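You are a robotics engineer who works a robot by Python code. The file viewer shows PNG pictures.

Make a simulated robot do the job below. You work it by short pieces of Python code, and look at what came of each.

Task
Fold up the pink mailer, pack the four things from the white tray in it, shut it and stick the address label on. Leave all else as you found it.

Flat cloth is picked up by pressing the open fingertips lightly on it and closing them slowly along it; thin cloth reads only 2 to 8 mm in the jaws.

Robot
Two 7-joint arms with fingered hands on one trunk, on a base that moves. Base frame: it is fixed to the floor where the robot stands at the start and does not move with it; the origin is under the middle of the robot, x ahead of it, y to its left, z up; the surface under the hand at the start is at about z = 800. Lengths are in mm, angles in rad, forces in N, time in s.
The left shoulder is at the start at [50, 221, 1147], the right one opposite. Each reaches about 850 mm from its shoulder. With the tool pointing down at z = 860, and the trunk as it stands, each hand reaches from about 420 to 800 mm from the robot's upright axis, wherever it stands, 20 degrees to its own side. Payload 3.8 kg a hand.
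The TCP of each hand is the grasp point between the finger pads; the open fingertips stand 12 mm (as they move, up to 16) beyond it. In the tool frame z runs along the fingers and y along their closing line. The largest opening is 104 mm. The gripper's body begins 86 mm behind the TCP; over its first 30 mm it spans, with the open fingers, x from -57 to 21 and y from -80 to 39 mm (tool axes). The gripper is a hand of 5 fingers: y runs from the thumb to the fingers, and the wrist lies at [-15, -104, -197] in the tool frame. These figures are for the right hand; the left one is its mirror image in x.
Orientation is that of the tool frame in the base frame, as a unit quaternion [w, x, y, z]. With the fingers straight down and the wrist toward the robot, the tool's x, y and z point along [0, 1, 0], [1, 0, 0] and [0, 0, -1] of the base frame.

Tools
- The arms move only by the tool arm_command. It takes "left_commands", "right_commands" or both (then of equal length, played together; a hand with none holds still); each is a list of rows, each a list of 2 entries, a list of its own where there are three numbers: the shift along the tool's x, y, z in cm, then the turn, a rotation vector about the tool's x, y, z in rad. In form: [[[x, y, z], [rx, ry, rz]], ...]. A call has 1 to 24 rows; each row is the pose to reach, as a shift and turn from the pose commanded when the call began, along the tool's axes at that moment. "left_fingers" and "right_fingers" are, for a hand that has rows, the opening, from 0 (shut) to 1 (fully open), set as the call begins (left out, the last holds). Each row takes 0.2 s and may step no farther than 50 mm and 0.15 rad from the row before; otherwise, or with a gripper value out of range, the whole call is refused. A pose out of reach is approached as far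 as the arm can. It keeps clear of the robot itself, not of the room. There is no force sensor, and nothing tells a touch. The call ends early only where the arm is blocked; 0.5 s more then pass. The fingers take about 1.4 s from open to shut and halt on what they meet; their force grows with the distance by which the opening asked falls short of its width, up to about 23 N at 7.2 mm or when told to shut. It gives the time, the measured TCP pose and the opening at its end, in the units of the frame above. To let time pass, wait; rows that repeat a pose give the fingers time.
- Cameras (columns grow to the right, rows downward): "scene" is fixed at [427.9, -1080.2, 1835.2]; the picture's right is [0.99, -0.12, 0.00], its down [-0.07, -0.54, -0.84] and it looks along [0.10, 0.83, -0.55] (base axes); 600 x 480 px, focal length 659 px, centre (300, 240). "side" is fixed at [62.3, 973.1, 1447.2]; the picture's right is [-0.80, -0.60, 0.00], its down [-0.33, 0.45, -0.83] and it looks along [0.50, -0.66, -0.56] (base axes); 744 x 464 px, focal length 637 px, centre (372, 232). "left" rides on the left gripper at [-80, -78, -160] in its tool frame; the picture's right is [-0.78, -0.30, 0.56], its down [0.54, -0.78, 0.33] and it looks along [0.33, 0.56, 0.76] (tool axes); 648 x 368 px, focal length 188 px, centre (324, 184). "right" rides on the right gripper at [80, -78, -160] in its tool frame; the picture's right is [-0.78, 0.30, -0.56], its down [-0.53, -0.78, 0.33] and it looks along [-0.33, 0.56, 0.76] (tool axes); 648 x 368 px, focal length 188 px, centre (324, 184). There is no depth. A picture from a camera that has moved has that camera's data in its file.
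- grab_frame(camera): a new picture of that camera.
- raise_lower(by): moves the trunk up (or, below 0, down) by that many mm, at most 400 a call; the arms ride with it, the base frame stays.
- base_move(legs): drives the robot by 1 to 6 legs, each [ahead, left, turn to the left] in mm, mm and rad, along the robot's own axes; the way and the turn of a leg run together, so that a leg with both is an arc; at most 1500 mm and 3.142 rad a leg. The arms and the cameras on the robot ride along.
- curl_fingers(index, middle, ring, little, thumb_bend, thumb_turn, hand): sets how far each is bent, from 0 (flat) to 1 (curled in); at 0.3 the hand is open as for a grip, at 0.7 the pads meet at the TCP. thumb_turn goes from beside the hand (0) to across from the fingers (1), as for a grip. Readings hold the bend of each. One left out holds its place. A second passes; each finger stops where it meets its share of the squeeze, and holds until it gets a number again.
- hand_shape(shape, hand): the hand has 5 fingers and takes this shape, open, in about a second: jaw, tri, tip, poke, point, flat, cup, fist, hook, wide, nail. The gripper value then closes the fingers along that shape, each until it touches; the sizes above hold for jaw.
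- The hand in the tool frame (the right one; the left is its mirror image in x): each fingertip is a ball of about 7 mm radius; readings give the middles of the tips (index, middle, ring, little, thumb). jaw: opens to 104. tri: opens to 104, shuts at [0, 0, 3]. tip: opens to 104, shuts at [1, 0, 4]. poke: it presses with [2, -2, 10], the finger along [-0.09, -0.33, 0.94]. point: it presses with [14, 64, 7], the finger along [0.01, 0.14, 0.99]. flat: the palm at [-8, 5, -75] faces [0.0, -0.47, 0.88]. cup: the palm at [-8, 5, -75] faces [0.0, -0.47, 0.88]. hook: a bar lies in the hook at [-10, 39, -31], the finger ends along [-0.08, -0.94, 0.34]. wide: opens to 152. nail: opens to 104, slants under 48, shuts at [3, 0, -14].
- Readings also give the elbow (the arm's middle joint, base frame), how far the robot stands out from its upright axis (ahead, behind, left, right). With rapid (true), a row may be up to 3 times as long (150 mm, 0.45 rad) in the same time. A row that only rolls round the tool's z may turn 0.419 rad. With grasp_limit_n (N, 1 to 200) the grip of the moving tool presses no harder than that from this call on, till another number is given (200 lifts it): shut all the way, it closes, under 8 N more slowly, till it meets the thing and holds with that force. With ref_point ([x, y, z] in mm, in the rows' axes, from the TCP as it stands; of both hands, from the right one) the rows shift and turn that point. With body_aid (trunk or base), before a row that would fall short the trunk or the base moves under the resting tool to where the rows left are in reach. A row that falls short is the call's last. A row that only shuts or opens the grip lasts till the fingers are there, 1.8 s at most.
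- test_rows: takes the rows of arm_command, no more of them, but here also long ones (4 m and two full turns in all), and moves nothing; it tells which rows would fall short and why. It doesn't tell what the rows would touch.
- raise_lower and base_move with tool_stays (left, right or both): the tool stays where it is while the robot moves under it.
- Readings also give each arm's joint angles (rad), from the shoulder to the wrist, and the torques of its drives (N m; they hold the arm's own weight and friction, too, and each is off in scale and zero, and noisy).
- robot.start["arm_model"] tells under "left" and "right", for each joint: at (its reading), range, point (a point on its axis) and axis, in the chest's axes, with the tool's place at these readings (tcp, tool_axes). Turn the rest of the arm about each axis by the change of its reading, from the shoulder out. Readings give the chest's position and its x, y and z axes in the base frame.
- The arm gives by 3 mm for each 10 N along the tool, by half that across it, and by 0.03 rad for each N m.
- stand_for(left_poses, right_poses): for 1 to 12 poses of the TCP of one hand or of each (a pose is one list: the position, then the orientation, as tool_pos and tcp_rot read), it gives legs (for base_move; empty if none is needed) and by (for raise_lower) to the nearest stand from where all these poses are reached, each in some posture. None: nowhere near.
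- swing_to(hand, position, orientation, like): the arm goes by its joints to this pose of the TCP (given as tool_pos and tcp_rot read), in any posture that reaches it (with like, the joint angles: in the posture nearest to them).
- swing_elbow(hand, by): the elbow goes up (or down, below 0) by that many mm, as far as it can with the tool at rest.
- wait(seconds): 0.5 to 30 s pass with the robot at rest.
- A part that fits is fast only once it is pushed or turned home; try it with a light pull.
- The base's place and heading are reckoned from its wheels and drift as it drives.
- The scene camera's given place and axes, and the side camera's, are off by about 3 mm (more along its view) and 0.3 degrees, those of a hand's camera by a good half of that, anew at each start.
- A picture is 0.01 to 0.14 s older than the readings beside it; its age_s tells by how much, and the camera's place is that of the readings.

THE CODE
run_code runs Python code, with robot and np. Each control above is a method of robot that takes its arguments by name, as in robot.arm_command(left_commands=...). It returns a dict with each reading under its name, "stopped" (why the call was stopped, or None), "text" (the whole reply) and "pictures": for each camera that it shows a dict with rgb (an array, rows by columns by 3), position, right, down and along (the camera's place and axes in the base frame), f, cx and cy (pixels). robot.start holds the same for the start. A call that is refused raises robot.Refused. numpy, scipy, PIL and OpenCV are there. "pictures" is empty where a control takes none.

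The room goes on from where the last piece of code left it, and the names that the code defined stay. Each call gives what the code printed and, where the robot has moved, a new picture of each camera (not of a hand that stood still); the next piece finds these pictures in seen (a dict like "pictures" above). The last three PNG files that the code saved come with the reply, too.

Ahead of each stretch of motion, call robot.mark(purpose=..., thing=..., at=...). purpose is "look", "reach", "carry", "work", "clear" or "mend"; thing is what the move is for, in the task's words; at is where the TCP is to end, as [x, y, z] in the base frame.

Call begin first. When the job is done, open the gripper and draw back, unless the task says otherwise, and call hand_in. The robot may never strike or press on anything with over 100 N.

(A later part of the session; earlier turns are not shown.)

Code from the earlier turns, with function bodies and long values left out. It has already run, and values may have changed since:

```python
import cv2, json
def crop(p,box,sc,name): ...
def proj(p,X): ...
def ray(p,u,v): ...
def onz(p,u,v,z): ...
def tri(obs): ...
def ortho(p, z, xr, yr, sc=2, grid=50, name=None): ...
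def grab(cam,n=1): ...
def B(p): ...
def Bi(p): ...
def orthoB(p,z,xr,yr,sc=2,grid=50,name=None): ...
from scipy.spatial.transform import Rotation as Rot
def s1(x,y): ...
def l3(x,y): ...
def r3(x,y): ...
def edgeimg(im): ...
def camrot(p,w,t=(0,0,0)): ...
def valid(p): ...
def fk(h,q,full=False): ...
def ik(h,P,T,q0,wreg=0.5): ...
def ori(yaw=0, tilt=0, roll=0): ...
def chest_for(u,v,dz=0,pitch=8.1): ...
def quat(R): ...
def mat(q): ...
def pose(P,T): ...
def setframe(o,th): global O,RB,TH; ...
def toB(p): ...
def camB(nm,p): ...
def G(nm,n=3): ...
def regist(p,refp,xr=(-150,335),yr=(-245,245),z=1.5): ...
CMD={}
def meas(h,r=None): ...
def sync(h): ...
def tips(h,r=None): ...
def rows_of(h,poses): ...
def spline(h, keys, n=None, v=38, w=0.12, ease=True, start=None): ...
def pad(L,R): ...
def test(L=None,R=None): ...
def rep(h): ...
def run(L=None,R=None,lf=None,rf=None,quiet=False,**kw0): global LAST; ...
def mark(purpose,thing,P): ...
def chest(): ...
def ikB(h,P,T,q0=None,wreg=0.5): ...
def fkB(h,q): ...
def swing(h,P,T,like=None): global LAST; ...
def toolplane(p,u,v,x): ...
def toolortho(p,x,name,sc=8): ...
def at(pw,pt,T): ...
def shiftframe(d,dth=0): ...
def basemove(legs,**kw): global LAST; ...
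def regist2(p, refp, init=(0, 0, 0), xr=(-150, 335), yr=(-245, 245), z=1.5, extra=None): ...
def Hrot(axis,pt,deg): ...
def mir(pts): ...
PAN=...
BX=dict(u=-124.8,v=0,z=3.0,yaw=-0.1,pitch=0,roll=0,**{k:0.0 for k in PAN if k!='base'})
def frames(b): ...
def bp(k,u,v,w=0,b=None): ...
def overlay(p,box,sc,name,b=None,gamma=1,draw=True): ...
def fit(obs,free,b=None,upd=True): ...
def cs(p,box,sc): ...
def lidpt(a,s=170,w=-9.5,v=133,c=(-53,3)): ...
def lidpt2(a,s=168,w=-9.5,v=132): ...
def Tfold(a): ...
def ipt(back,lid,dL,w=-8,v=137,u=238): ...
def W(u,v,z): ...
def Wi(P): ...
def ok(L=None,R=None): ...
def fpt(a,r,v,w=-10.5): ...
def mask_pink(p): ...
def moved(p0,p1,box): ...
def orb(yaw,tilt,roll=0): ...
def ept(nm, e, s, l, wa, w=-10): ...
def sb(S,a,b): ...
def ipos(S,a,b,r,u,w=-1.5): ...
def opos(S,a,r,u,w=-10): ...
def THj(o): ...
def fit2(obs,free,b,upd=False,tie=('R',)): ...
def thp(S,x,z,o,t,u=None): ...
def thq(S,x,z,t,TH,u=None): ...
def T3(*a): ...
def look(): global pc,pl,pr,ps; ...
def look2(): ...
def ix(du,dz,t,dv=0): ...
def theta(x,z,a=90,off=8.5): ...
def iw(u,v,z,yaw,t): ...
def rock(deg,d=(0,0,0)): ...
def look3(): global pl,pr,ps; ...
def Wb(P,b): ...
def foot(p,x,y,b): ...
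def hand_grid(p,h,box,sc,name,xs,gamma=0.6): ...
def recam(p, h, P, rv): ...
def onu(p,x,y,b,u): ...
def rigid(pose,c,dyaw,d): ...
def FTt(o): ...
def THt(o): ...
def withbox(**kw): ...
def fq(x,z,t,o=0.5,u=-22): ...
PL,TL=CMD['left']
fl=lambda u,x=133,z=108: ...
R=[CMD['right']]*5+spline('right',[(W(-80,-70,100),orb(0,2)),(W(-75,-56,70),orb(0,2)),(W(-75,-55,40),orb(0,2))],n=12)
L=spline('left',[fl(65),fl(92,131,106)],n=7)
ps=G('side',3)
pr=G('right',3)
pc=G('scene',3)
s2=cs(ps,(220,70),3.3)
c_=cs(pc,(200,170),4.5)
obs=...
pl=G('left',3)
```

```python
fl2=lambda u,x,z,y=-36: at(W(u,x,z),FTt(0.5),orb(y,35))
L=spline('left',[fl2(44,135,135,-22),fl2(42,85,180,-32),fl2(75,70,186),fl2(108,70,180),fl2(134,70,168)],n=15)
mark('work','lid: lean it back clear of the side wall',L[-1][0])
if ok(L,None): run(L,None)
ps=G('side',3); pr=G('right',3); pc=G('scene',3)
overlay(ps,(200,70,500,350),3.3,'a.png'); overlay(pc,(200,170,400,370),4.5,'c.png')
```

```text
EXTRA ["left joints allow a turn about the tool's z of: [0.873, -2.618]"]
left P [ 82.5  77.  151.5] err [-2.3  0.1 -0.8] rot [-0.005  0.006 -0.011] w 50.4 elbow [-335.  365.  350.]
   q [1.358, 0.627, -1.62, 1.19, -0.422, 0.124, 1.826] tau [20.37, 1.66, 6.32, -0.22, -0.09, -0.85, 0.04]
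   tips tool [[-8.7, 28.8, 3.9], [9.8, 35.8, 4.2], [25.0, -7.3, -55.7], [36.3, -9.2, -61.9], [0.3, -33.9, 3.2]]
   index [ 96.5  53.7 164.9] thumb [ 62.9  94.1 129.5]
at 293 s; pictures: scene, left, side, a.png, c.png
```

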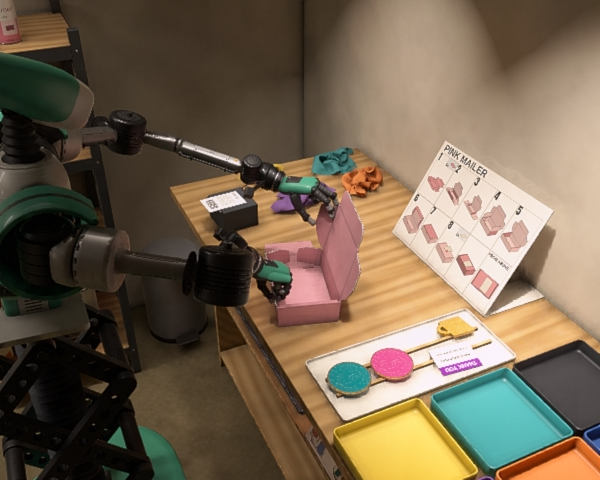

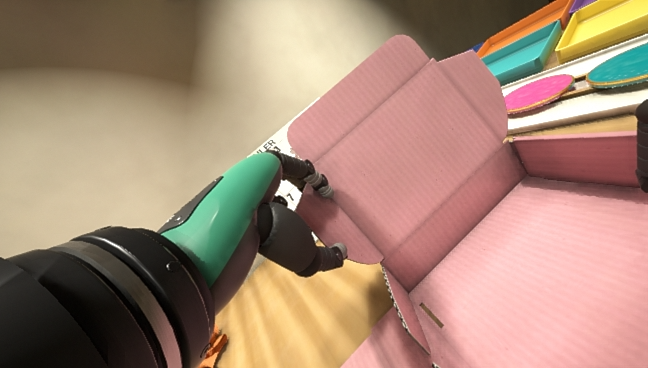

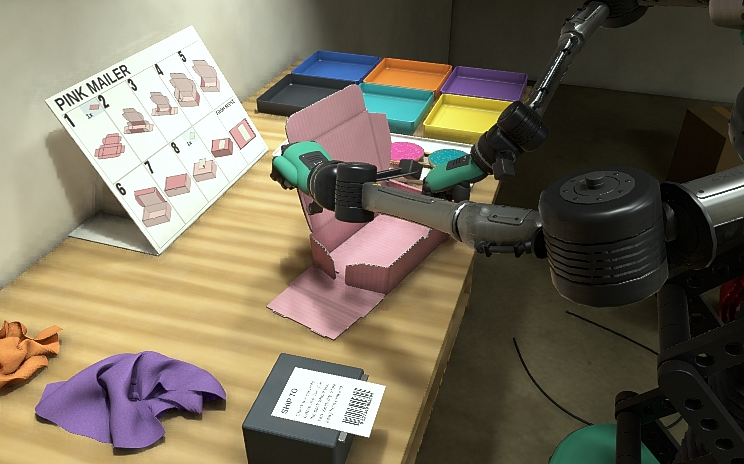

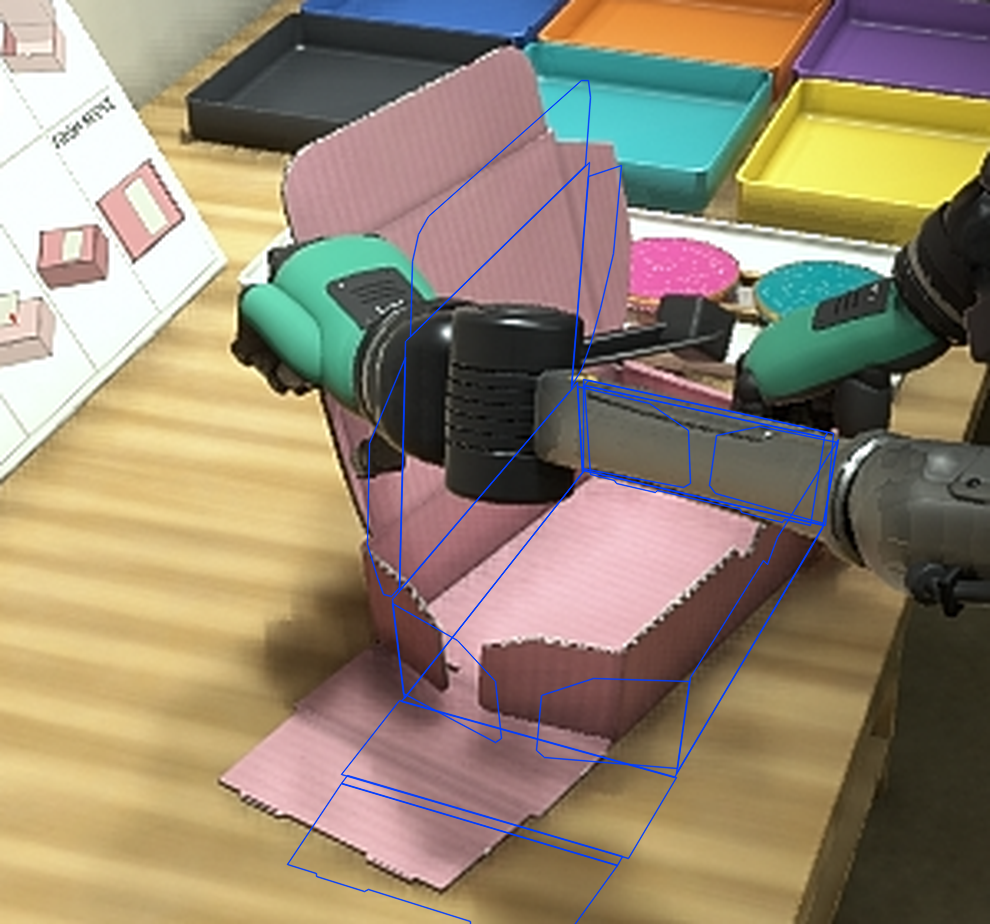

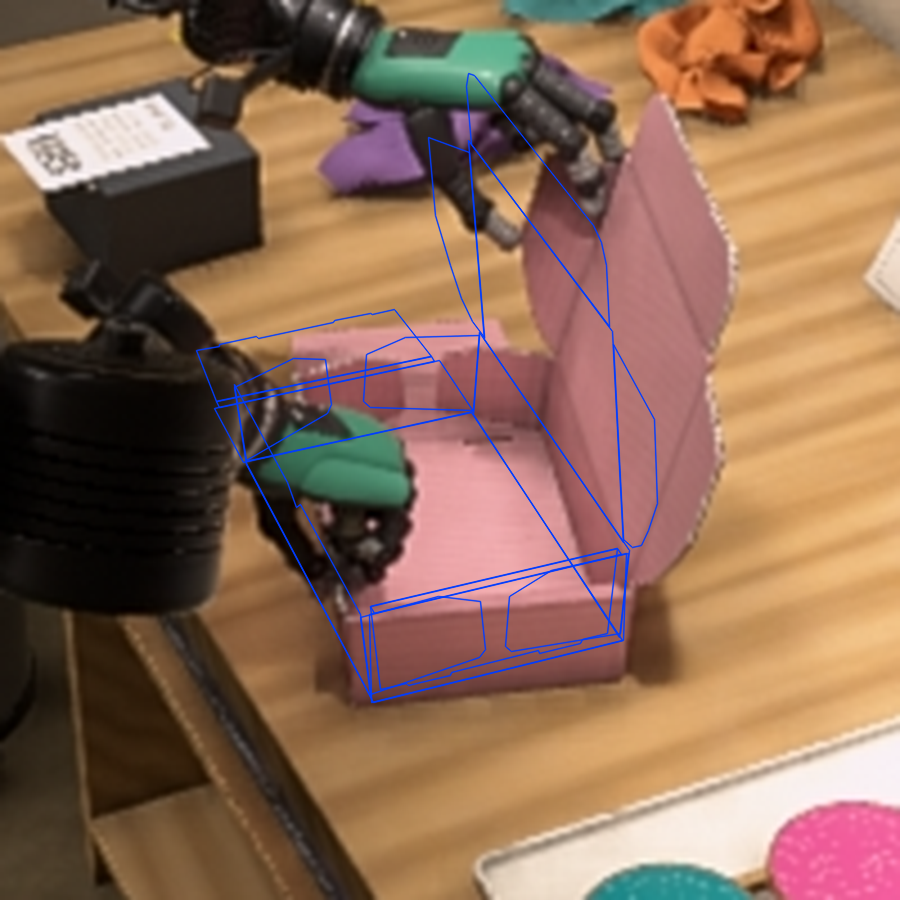

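```python
s2=cs(ps,(200,70),3.3); c_=cs(pc,(200,170),4.5)
obs=[s2(219,781,'iL',66,240),s2(442,888,'iL',-66,240),s2(293,706,'oL',73,176),s2(545,817,'oL',-73,176),s2(622,652,'front',-131,113),s2(610,742,'front',-72,113),s2(365,545,'back',131,113),s2(552,132,'lid',270,-105),s2(612,145,'dR',247,-155),
 c_(352,703,'oR',-73,-116),c_(625,680,'oR',73,-116),c_(630,592,'oR',73,-176),c_(552,357,'back',131,113),c_(707,360,'lid',270,-105)]
b2=fit2(obs,['u','v','yaw','back','lid','dR','front'],BX,upd=True)
pl=G('left',3); overlay(pl,(230,0,648,368),2.4,'b.png',gamma=0.8); overlay(pc,(200,170,400,370),4.5,'c.png')
print(np.round([Wi(t) for t in tips('left')],1)); rep('right'); print(np.round([Wi(t) for t in tips('right')],1))
```

```text
{'u': -20.5, 'v': -22.1, 'yaw': -15.2, 'back': 86.2, 'lid': -11.6, 'dR': -1.5, 'front': 85.4} res [-0.2, 0.1, 0.0, 1.5, 1.0, -0.2, -1.9, 0.4, 0.2, -0.4, 0.8, 0.9, 0.3, 0.1, 0.5, -0.3, -0.1, -1.2, 1.1, 1.3, 0.2, -0.2, -0.2, -0.1, 0.1, -0.9, 0.5, 0.9]
[[ 93.1 103.8 164.9]
 [106.4 118.  168.5]
 [ 50.1 161.8 192.8]
 [ 50.4 174.2 196.7]
 [ 50.  133.9 129.5]]
right P [-110.6  -57.2   41.7] err [-1.2 -1.4  1.7] rot [-0.001 -0.007 -0.006] w 0.0 elbow [-322. -362.  383.]
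   q [1.532, 0.578, -1.993, 1.829, 0.567, -1.025, 1.607] tau [14.41, -0.09, 7.98, 2.24, 0.0, 0.2, -0.05]
   tips tool [[7.7, 7.3, 5.0], [-9.0, 1.1, 2.1], [-24.7, -4.2, -64.9], [-38.0, -6.0, -70.9], [0.7, -7.1, 2.9]]
   index [-103.8  -48.8   37. ] thumb [-117.6  -57.2   38.5]
[[-73.4 -47.6  37. ]
 [-73.4 -65.5  39.7]
 [-75.4 -82.9 106.4]
 [-72.6 -96.1 112.3]
 [-84.4 -59.3  38.5]]
at 293 s; pictures: b.png, c.png
```

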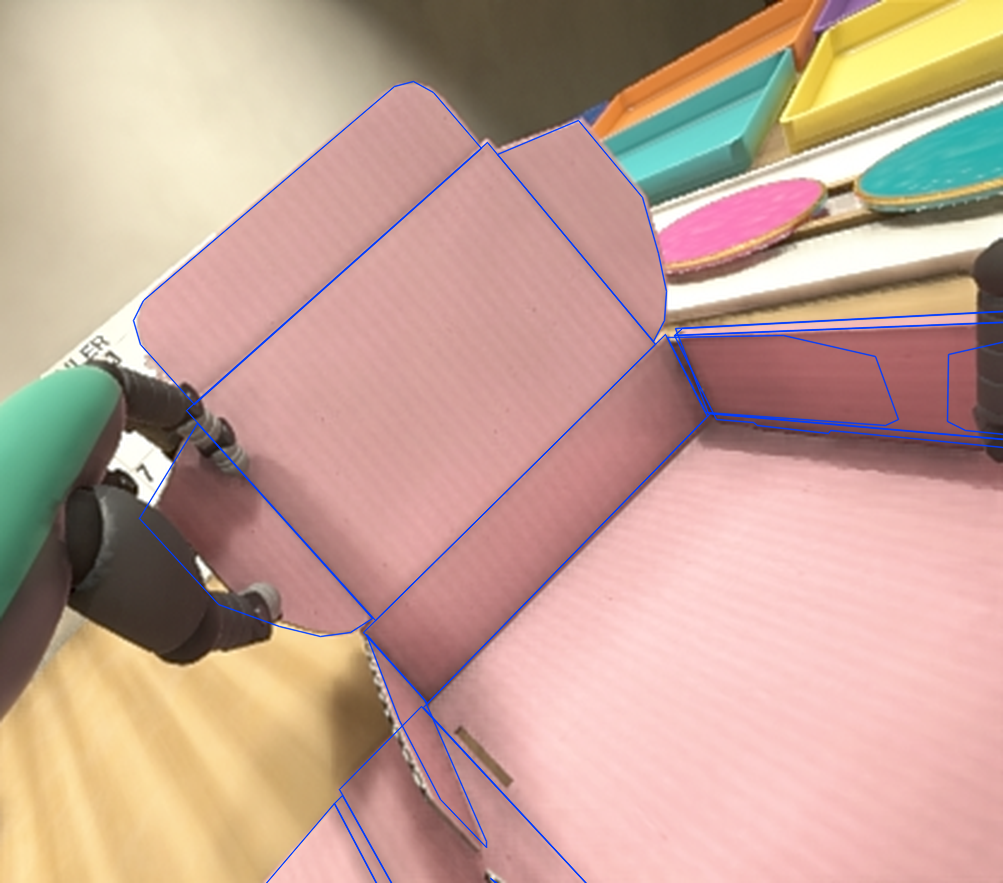

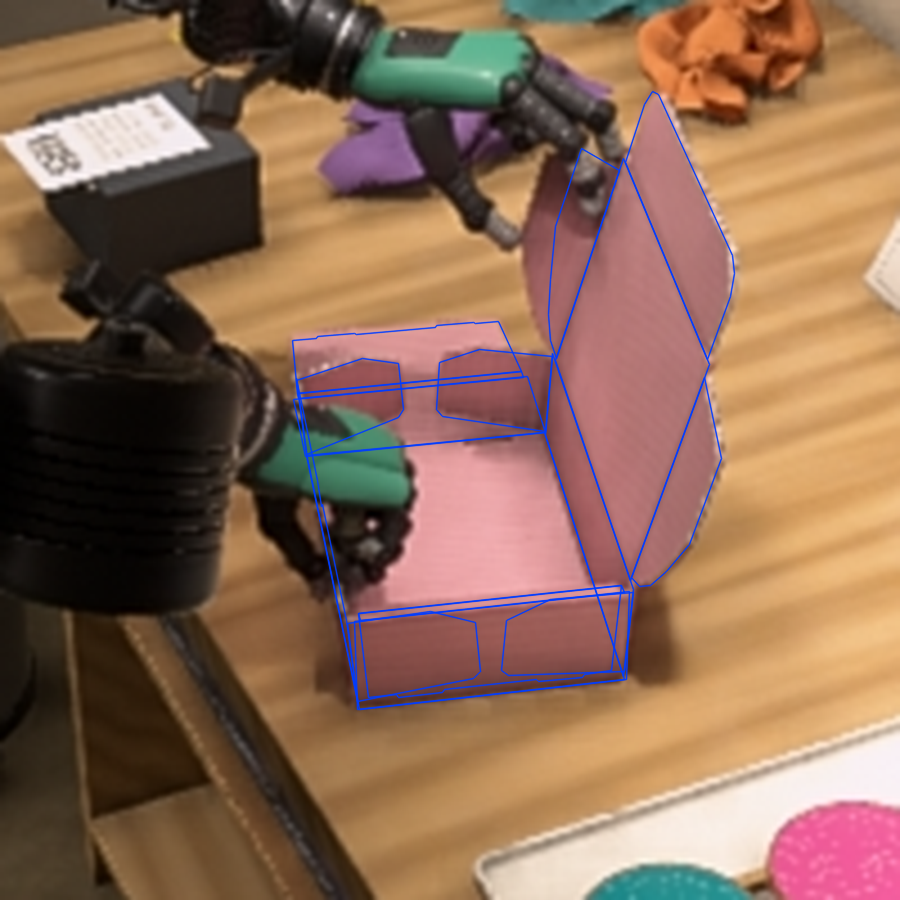

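```python
PR,TR=CMD['right']
Rg=(np.array([*W(-77,-58,0)[:2],33.]),orb(0,2))
print(np.round(Rg[0]-PR,1))
R=spline('right',[(PR+[0,0,-6],TR),Rg],n=7)
P0=tips('left')[:2].mean(0); print(Wi(P0))
fl3=lambda u,x,z,y=-20: at(W(u,x,z),FTt(0.5),orb(y,35))
L=spline('left',[fl3(101,120,200,-25),fl3(80,130,210,-22),fl3(48,133,185),fl3(46,132,142),fl3(75,132,137),fl3(112,132,127)],n=20)
mark('mend','left dust flap: bend it back clear of the side wall',L[-1][0])
if ok(L,R): run(L,R)
ps=G('side',3); pl=G('left',3); pc=G('scene',3)
overlay(ps,(200,70,500,350),3.3,'a.png'); overlay(pc,(200,170,400,370),4.5,'c.png'); overlay(pl,(230,0,648,368),2.4,'b.png',gamma=0.8)
```

```text
[-0.7 -2.1 -7. ]
[ 99.71296846 110.86919931 166.66454061]
EXTRA ["left joints allow a turn about the tool's z of: [0.698, -2.443]", "right joints allow a turn about the tool's z of: [1.92, -1.222]"]
left P [ 96.2  93.3 111.6] err [-2.   0.5  0.3] rot [-0.002 -0.002 -0.005] w 52.4 elbow [-341.  349.  312.]
   q [1.199, 0.569, -1.463, 1.075, -0.515, 0.094, 1.791] tau [17.75, 0.21, 5.01, 1.88, -0.21, -0.19, 0.07]
   tips tool [[-9.4, 31.1, 4.4], [9.1, 35.1, 4.2], [25.0, -7.3, -55.7], [36.3, -9.2, -61.9], [-0.2, -34.2, 3.5]]
   index [113.5  69.4 125.9] thumb [ 75.  108.2  89. ]
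right P [-111.3  -59.    38. ] err [-1.2 -1.2  5. ] rot [-0.001 -0.006 -0.003] w 0.0 elbow [-310. -334.  362.]
   q [1.456, 0.476, -1.922, 1.759, 0.599, -1.312, 1.871] tau [11.84, -0.21, 5.59, 1.99, 0.62, 0.2, -0.06]
   tips tool [[7.5, 4.0, 4.1], [-9.8, 4.8, 4.3], [-24.7, -4.2, -64.9], [-38.0, -6.0, -70.9], [-2.1, -7.3, 2.1]]
   index [-105.3  -52.9   34.1] thumb [-118.8  -59.2   35.6]
at 298 s; pictures: scene, right, left, side, a.png, c.png, b.png
```

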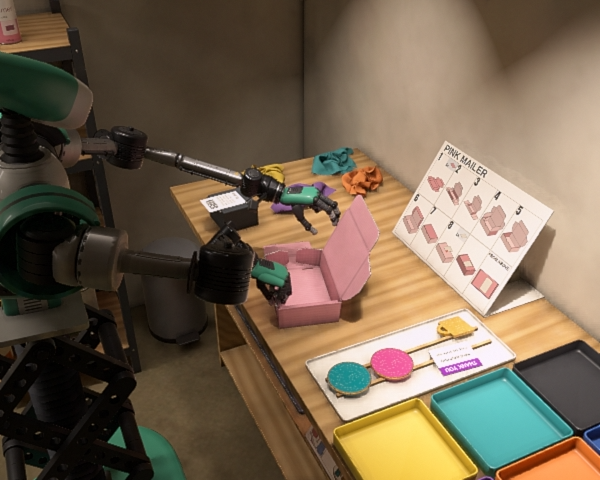

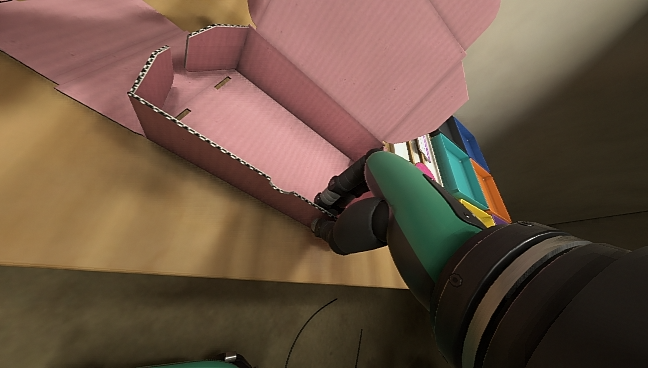

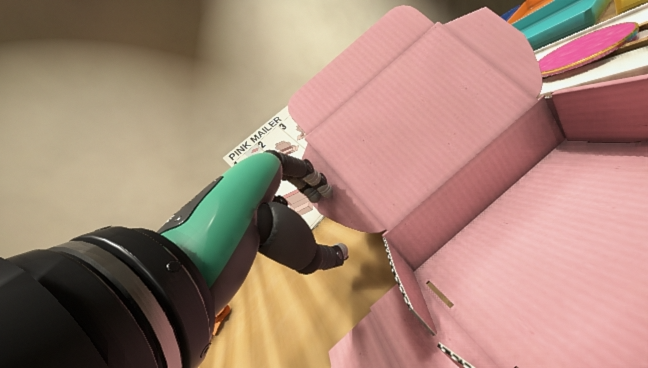

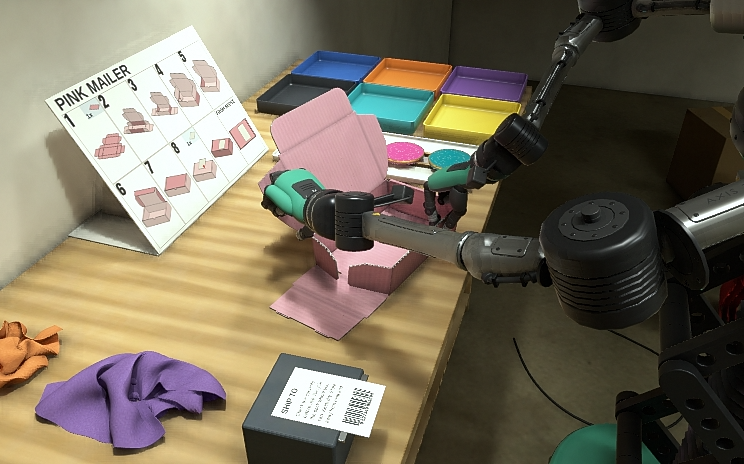

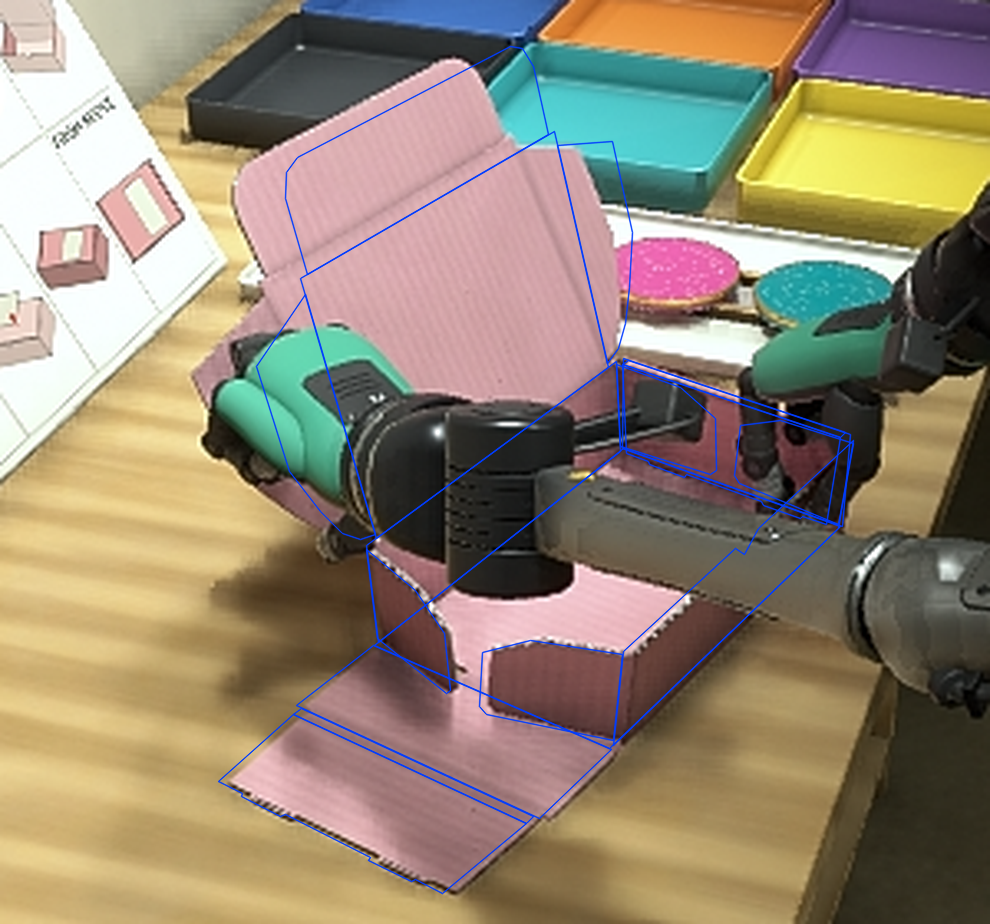

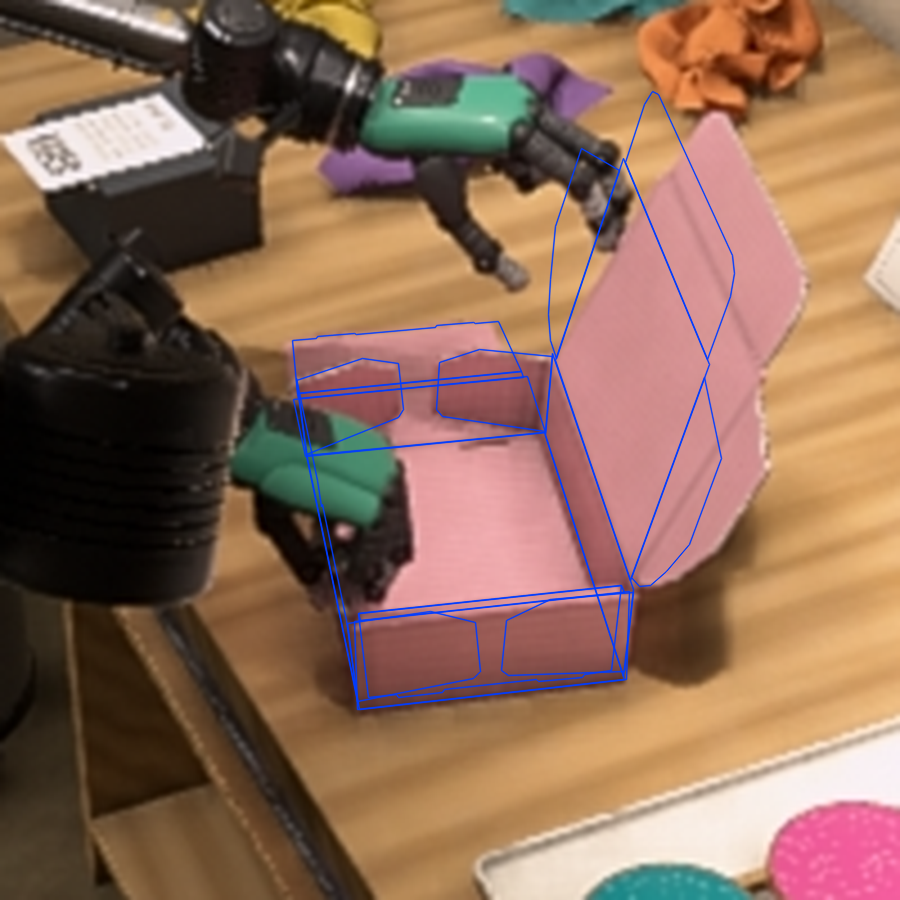

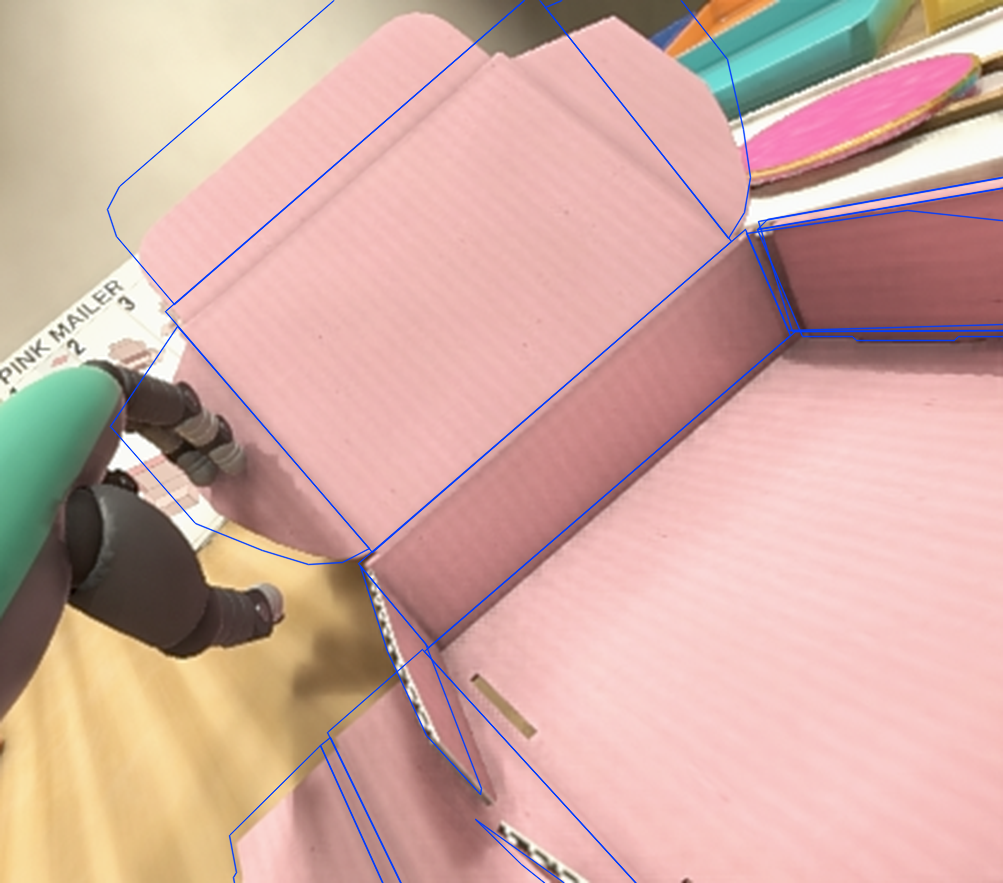

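```python
def spheres(h,P,T,o=0.5,ring=True):
    yf=7+52*o; yt=-8-52*o
    yp=33+26*o; yd=22+40*o
    S_=[(-9,yf,4,7.5),(9,yf,4,7.5),(-9,yd,-10,8),(9,yd,-10,8),(-9,yp,-30,9.5),(9,yp,-30,9.5),(-10,(yp+33)/2,-48,10),(9,(yp+33)/2,-48,10),
        (-11,31,-66,13),(9,31,-68,13),(28,29,-68,13),(45,25,-70,12),(-2,0,-100,20),(20,0,-100,20),(38,0,-100,18),
        (0,yt,2.5,7.5),(0,yt-10+4*o,-17,9),(0,(yt-48)/2-4,-42,13),(2,-40,-70,20),(15,-55,-135,36),(15,-104,-197,46),(-80,-78,-160,25)]
    if ring: S_+=[(26,17,-35,8),(41,15,-42,8),(26,-7,-45,8),(39,-7,-52,8)]
    else: S_+=[(27,yf,0,7.5),(43,yf,-14,7.5),(27,yp,-32,9.5),(45,yp-3,-40,9)]
    S_=np.array(S_,float)
    if h=='right': S_[:,0]*=-1
    return P+S_[:,:3]@T.T,S_[:,3]
from matplotlib.path import Path as MPath
```

```text
Traceback (most recent call last):
  File "code198", line 12, in <module>
    from matplotlib.path import Path as MPath
ModuleNotFoundError: No module named 'matplotlib'
at 298 s; pictures: none, as the robot has not moved
```

```python
def clear_box(C,r,b=None,skip=()):
    b=b or BX; F=frames(b); out=[]
    for k,(_,_,_,pts) in PAN.items():
        if k in skip: continue
        Q=(np.linalg.inv(F[k])@np.c_[C,np.ones(len(C))].T).T
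        poly=np.array(pts,np.float32).reshape(-1,1,2)
        for j,q in enumerate(Q):
            d=-cv2.pointPolygonTest(poly,(float(q[0]),float(q[1])),True)
            out.append((np.hypot(max(d,0),q[2])-1.5-r[j],k,j))
    return min(out)
def clear_aabb(C,r,lo,hi):
    d=np.linalg.norm(np.maximum(0,np.maximum(np.array(lo)-C,C-np.array(hi))),axis=1)-r
    return round(float(d.min()),1),int(d.argmin())
TABLE=([-168,-900,-40],[500,900,0]); PRN=([-143,325,0],[10,440,75])
s2=cs(ps,(200,70),3.3); c_=cs(pc,(200,170),4.5); l_=cs(pl,(230,0),2.4)
obs=[s2(227,781,'iL',66,240),s2(452,891,'iL',-66,240),s2(300,708,'oL',73,176),s2(628,655,'front',-131,113),s2(368,547,'back',131,113),s2(510,138,'lid',270,-105),s2(262,280,'lid',270,105),s2(190,372,'dL',247,155),
 c_(353,705,'oR',-73,-116),c_(622,682,'oR',73,-116),c_(552,358,'back',131,113),c_(760,372,'lid',270,-105),l_(500,54,'lid',270,-105),l_(612,17,'dR',247,-155),l_(440,648,'base',72,116),l_(800,332,'base',72,-110)]
b2=fit2(obs,['u','v','yaw','back','lid','dR','dL','front'],BX,upd=True)
# plan
BT=dict(u=-40,v=10,yaw=50)
c0=np.array([BX['u'],BX['v'],0]); dy=BT['yaw']-BX['yaw']; dd=np.array([BT['u'],BT['v'],0])-c0
PR,TR=CMD['right']; PR=np.r_[PR[:2],39.]
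keysR=[rigid((PR,TR),c0,dy*f,dd*f) for f in (0.001,0.25,0.5,0.75,1)]
Rsw=spline('right',keysR,n=15)
with withbox(**BT):
    Lend=fq(268,25,66)
Lk=[at(np.array([40,125,135.]),FTt(0.5),ori(-36,38)),at(np.array([-90,195,130.]),FTt(0.5),ori(-38,46)),at(np.array([-215,205,90.]),FTt(0.5),ori(-40,58)),Lend]
Lp=spline('left',Lk,n=16)
Rp=[CMD['right']]*3+Rsw
Lp,Rp=pad(Lp,Rp)
for (P,T),(P2,T2) in zip(Lp,Rp):
    f=Rot.from_matrix(T2@TR.T).magnitude()/np.radians(dy)
    b=dict(BX); b.update(u=c0[0]+dd[0]*f,v=c0[1]+dd[1]*f,yaw=BX['yaw']+dy*f,lid=-12,dL=5)
    C,r=spheres('left',P,T); d=clear_box(C,r,b)
    print(np.round(P),round(f,2),round(d[0]),d[1:],clear_aabb(C,r,*TABLE),clear_aabb(C,r,*PRN))
print(ok(Lp,Rp))
```

```text
{'u': -24.5, 'v': -24.0, 'yaw': -15.3, 'back': 83.0, 'lid': -21.2, 'dR': -1.3, 'dL': -25.9, 'front': 86.0} res [0.2, -0.2, -0.2, 0.3, 1.5, -1.1, 0.8, -1.6, 0.5, -1.2, 1.5, -0.1, -0.3, 0.7, 0.1, -0.4, -0.4, 1.8, -0.2, 0.3, 0.3, -0.4, 0.9, 2.0, -0.2, -0.2, -0.4, -0.3, -3.1, 1.4, 0.1, 1.2]
[ 85. 101. 113.] 0.0 -8 ('dL', 3) (83.8, 15) (122.5, 20)
[ 58. 117. 116.] 0.0 16 ('dL', 1) (86.2, 15) (112.4, 20)
[ 32. 133. 118.] 0.0 46 ('dL', 1) (87.4, 15) (102.8, 20)
[  5. 149. 118.] 0.02 56 ('eFL', 15) (87.0, 15) (92.2, 20)
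[-22. 167. 117.] 0.1 68 ('eFL', 15) (85.3, 15) (85.2, 20)
[-50. 186. 115.] 0.17 78 ('iL', 15) (82.9, 15) (77.7, 19)
[-77. 201. 113.] 0.24 75 ('iL', 15) (79.7, 15) (70.0, 19)
[-105.  210.  110.] 0.32 72 ('iL', 15) (76.1, 15) (68.3, 18)
[-135.  213.  105.] 0.39 68 ('iL', 15) (70.2, 15) (72.1, 25)
[-167.  216.   96.] 0.47 63 ('iL', 15) (61.6, 15) (69.7, 25)
[-198.  218.   83.] 0.54 61 ('iL', 15) (62.5, 15) (80.3, 25)
[-224.  218.   69.] 0.61 61 ('iL', 15) (71.8, 15) (91.8, 23)
[-243.  215.   52.] 0.69 59 ('iL', 15) (81.8, 15) (105.7, 23)
[-259.  201.   29.] 0.76 53 ('iL', 0) (83.3, 1) (126.5, 11)
[-269.  185.    8.] 0.84 34 ('iL', 0) (81.6, 1) (142.8, 11)
[-273.  176.   -4.] 0.91 25 ('iL', 0) (81.7, 1) (150.6, 11)
[-273.  176.   -4.] 0.97 25 ('iL', 0) (81.7, 1) (150.6, 11)
[-273.  176.   -4.] 1.0 25 ('iL', 0) (81.7, 1) (150.6, 11)
True
at 298 s; pictures: scene, side
```

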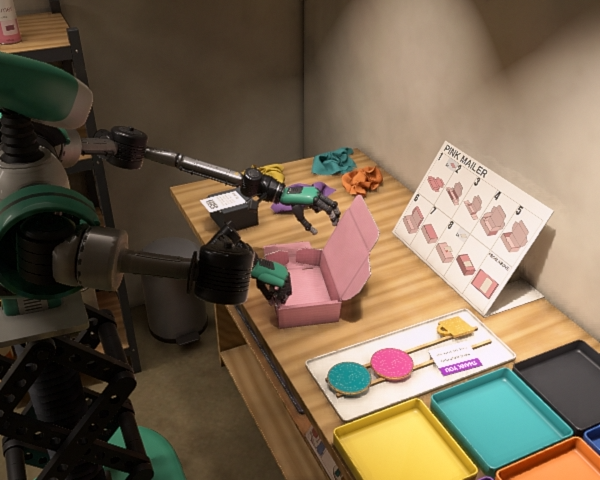

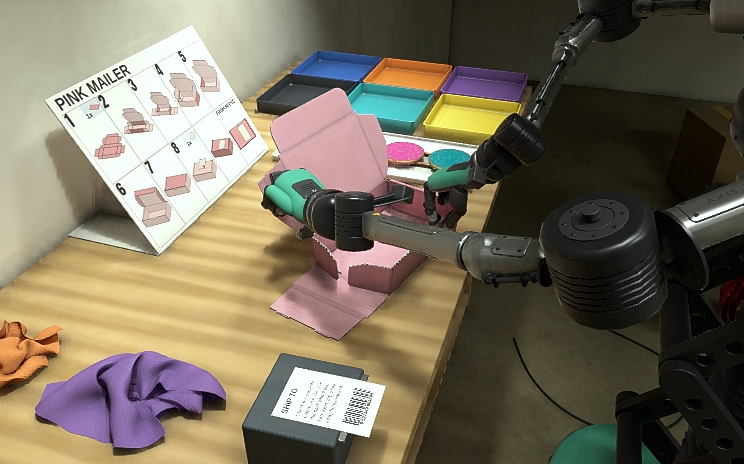

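```python
mark('carry','mailer: turn its left side over the table edge',Rp[-1][0])
run(Lp,Rp)
BX.update(BT); BX.update(lid=-12,dL=-8)
ps=G('side',3); pl=G('left',3); pc=G('scene',3); pr=G('right',3)
overlay(ps,(260,90,560,370),3.3,'a.png'); overlay(pc,(180,170,380,370),4.5,'c.png'); overlay(pr,(0,0,440,280),2.3,'b.png',gamma=0.8)
```

```text
EXTRA ["left joints allow a turn about the tool's z of: [3.316, -2.094]", "right joints allow a turn about the tool's z of: [0.0, 0.0]"]
left P [-272.7  178.1   -3.6] err [-0.1  1.7 -0.1] rot [-0.003  0.001 -0.001] w 52.2 elbow [-698.  332.  181.]
   q [-0.496, 0.396, -0.026, 1.593, -0.41, 1.009, 0.667] tau [0.9, 3.26, 1.91, 6.5, 0.62, 0.69, 0.2]
   tips tool [[-8.9, 33.4, 4.5], [9.7, 32.9, 4.4], [25.0, -7.3, -55.7], [36.3, -9.2, -61.9], [-0.2, -34.2, 3.5]]
   index [-264.8  159.9   25.1] thumb [-281.   184.7  -36.3]
right P [-47.  -81.   40.4] err [-2.   0.8  1.4] rot [-0.    -0.004 -0.002] w 0.0 elbow [-322. -367.  398.]
   q [1.62, 0.595, -2.098, 1.431, 1.716, -0.354, -0.113] tau [19.09, 0.91, 9.97, -0.02, 0.05, 0.76, 0.23]
   tips tool [[7.3, 4.0, 4.7], [-10.3, 4.1, 2.1], [-24.7, -4.2, -64.9], [-38.0, -6.0, -70.9], [-0.3, -8.4, 2.3]]
   index [-49.9 -73.2  35.8] thumb [-52.1 -87.6  37.8]
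at 302 s; pictures: scene, right, left, side, a.png, c.png, b.png
```

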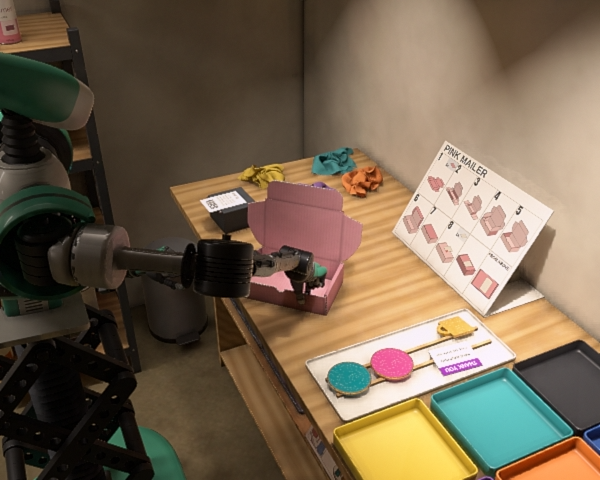

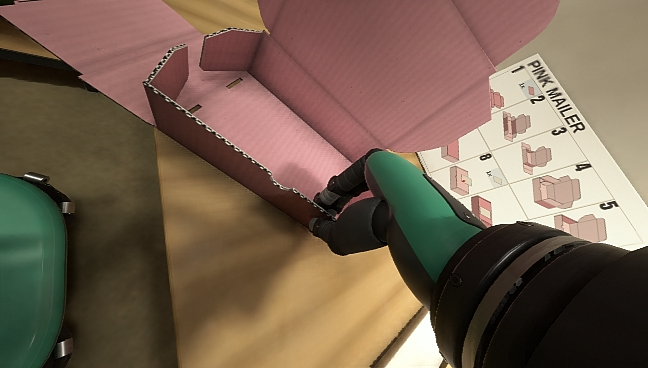

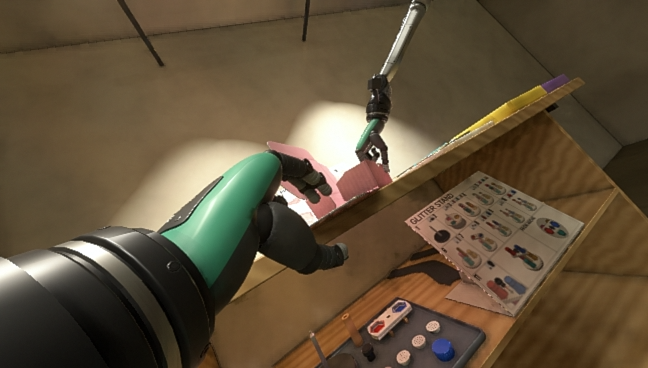

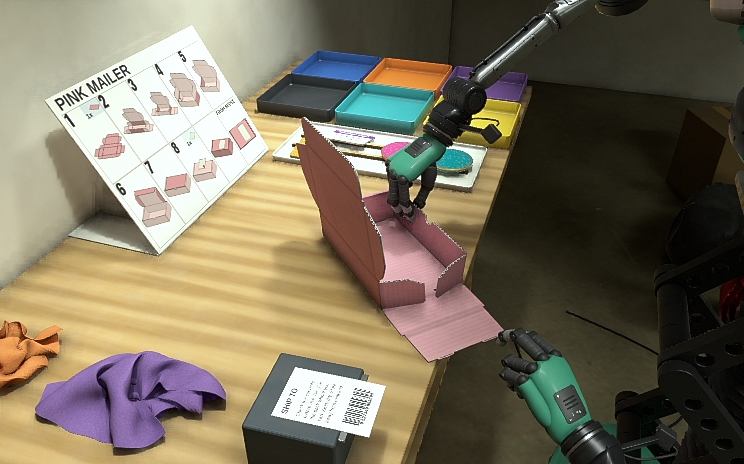

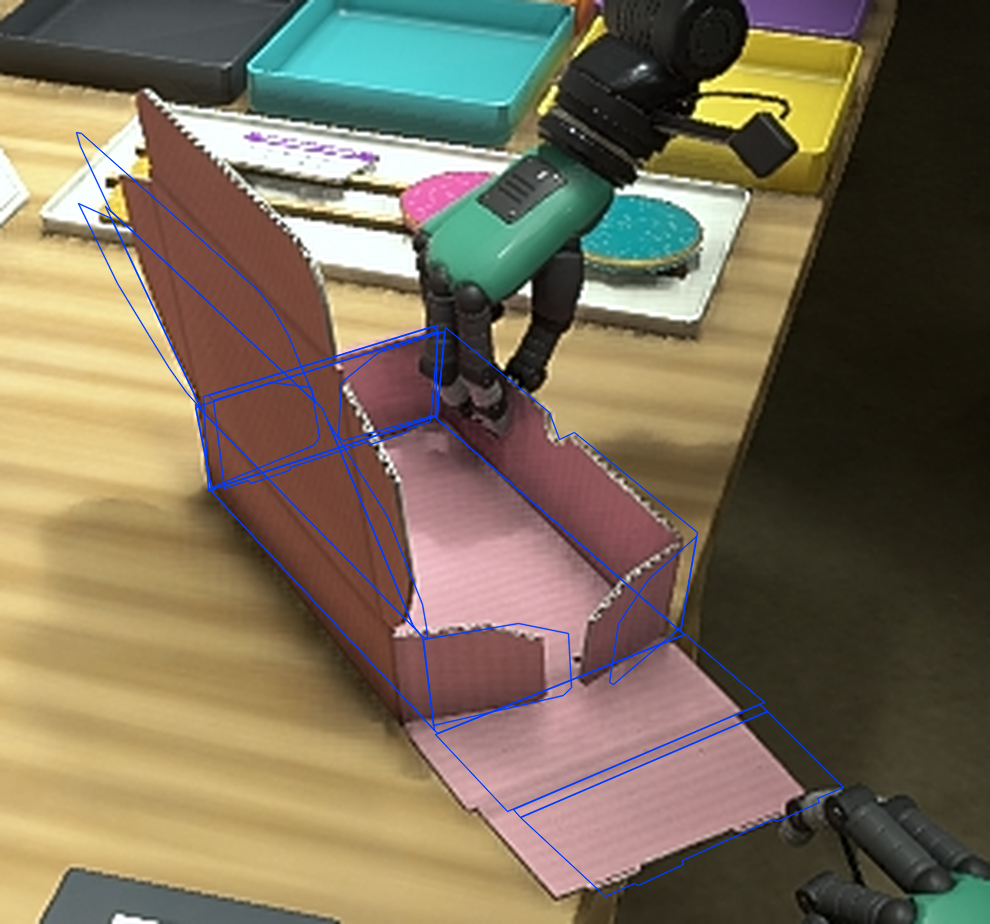

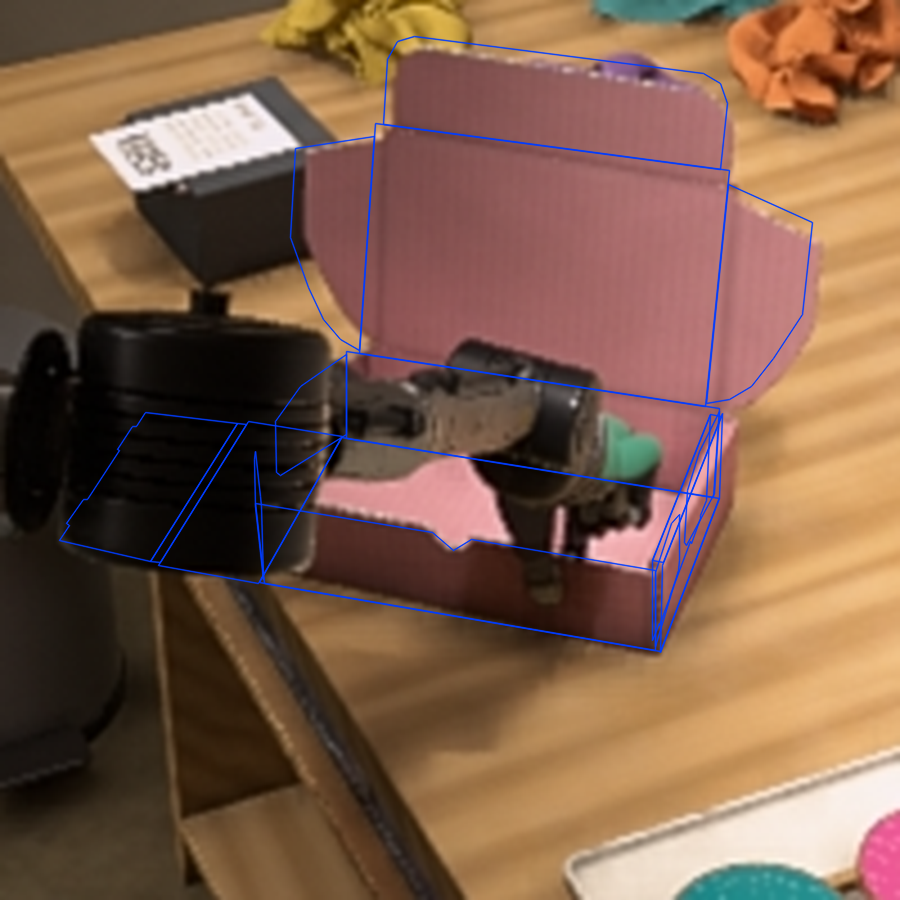

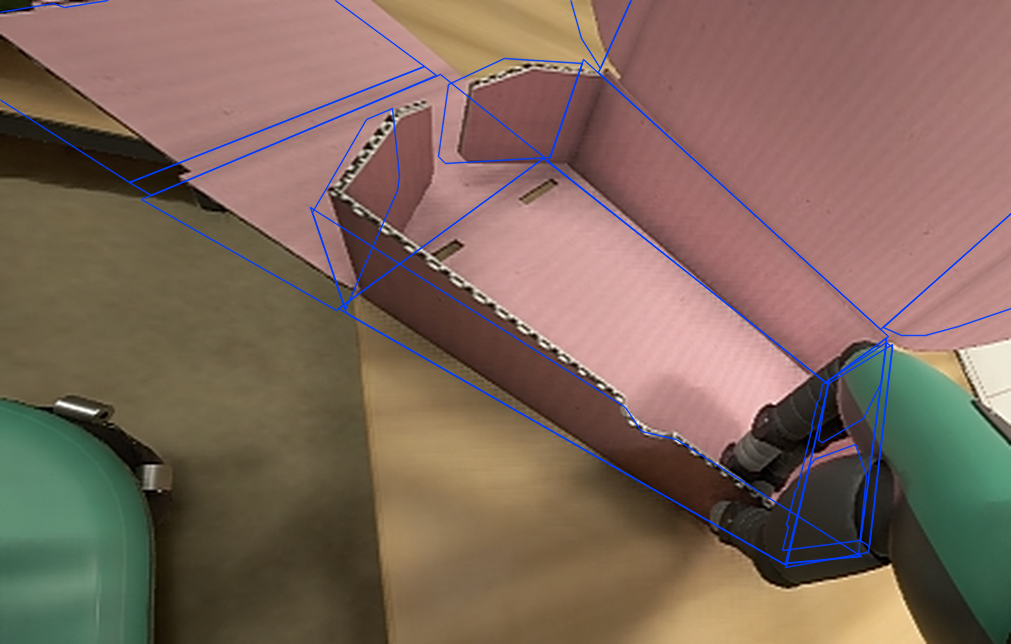

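```python
s2=cs(ps,(260,90),3.3); c_=cs(pc,(180,170),4.5); r_=cs(pr,(0,0),2.3)
obs=[s2(556,896,'iL',66,240),s2(467,808,'oL',73,176),s2(682,543,'front',-131,113),s2(675,642,'front',-72,113),s2(396,633,'back',131,113),s2(403,722,'back',72,113),s2(338,368,'lid',270,105),s2(122,182,'lid',270,-105),s2(398,480,'dL',247,155),
 c_(660,652,'oR',-73,-116),c_(735,422,'oR',73,-176),c_(305,153,'dL',247,155),c_(822,243,'dR',247,-155),c_(387,132,'lid',270,105),r_(333,190,'front',-131,113),r_(181,178,'oL',-73,176),r_(568,162,'base',72,113),r_(462,158,'eBL',77,178),r_(428,103,'eFL',-113,180)]
b2=fit2(obs,['u','v','yaw','back','lid','dR','dL','front','eFL','eBL'],BX,upd=True)
overlay(ps,(260,90,560,370),3.3,'a.png')
# side panel sweep against lid and flap
def sweep_gap(a,fold):
    b=dict(BX); b.update(oL=a,sL=fold/2,iL=fold/2); F=frames(b)
    pts=np.array([(F['iL']@[70-4*t,182+58*t,0,1])[:3] for t in np.linspace(0,1,8)]+[(F['oL']@[73,176,0,1])[:3]])
    return clear_box(pts,np.zeros(len(pts)),b,skip=[k for k in PAN if k not in('lid','dL')])
print([(a,f,round(sweep_gap(a,f)[0]+1.5,1)) for a,f in [(50,20),(60,20),(70,30),(80,30),(90,30),(90,60),(90,90),(70,0),(80,0)]])
```

```text
{'u': -35.2, 'v': 10.3, 'yaw': 46.5, 'back': 84.9, 'lid': -6.7, 'dR': 4.2, 'dL': 1.9, 'front': 84.8, 'eFL': 70.5, 'eBL': 69.4} res [1.1, 1.1, 1.1, 1.0, 0.3, -1.2, -3.3, -1.1, 0.3, -0.5, 0.9, 1.5, -2.6, 3.9, 4.7, -1.2, 0.4, 0.8, -0.9, 0.9, -0.3, -0.7, -0.3, -0.7, -0.5, -0.6, -0.2, -1.5, 0.1, 0.2, 0.7, 0.6, 0.7, 1.1, 0.6, -0.5, -0.4, 0.7]
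[(50, 20, np.float64(33.3)), (60, 20, np.float64(20.0)), (70, 30, np.float64(11.7)), (80, 30, np.float64(9.9)), (90, 30, np.float64(6.3)), (90, 60, np.float64(6.3)), (90, 90, np.float64(6.3)), (70, 0, np.float64(16.1)), (80, 0, np.float64(10.0))]
at 302 s; pictures: a.png
```

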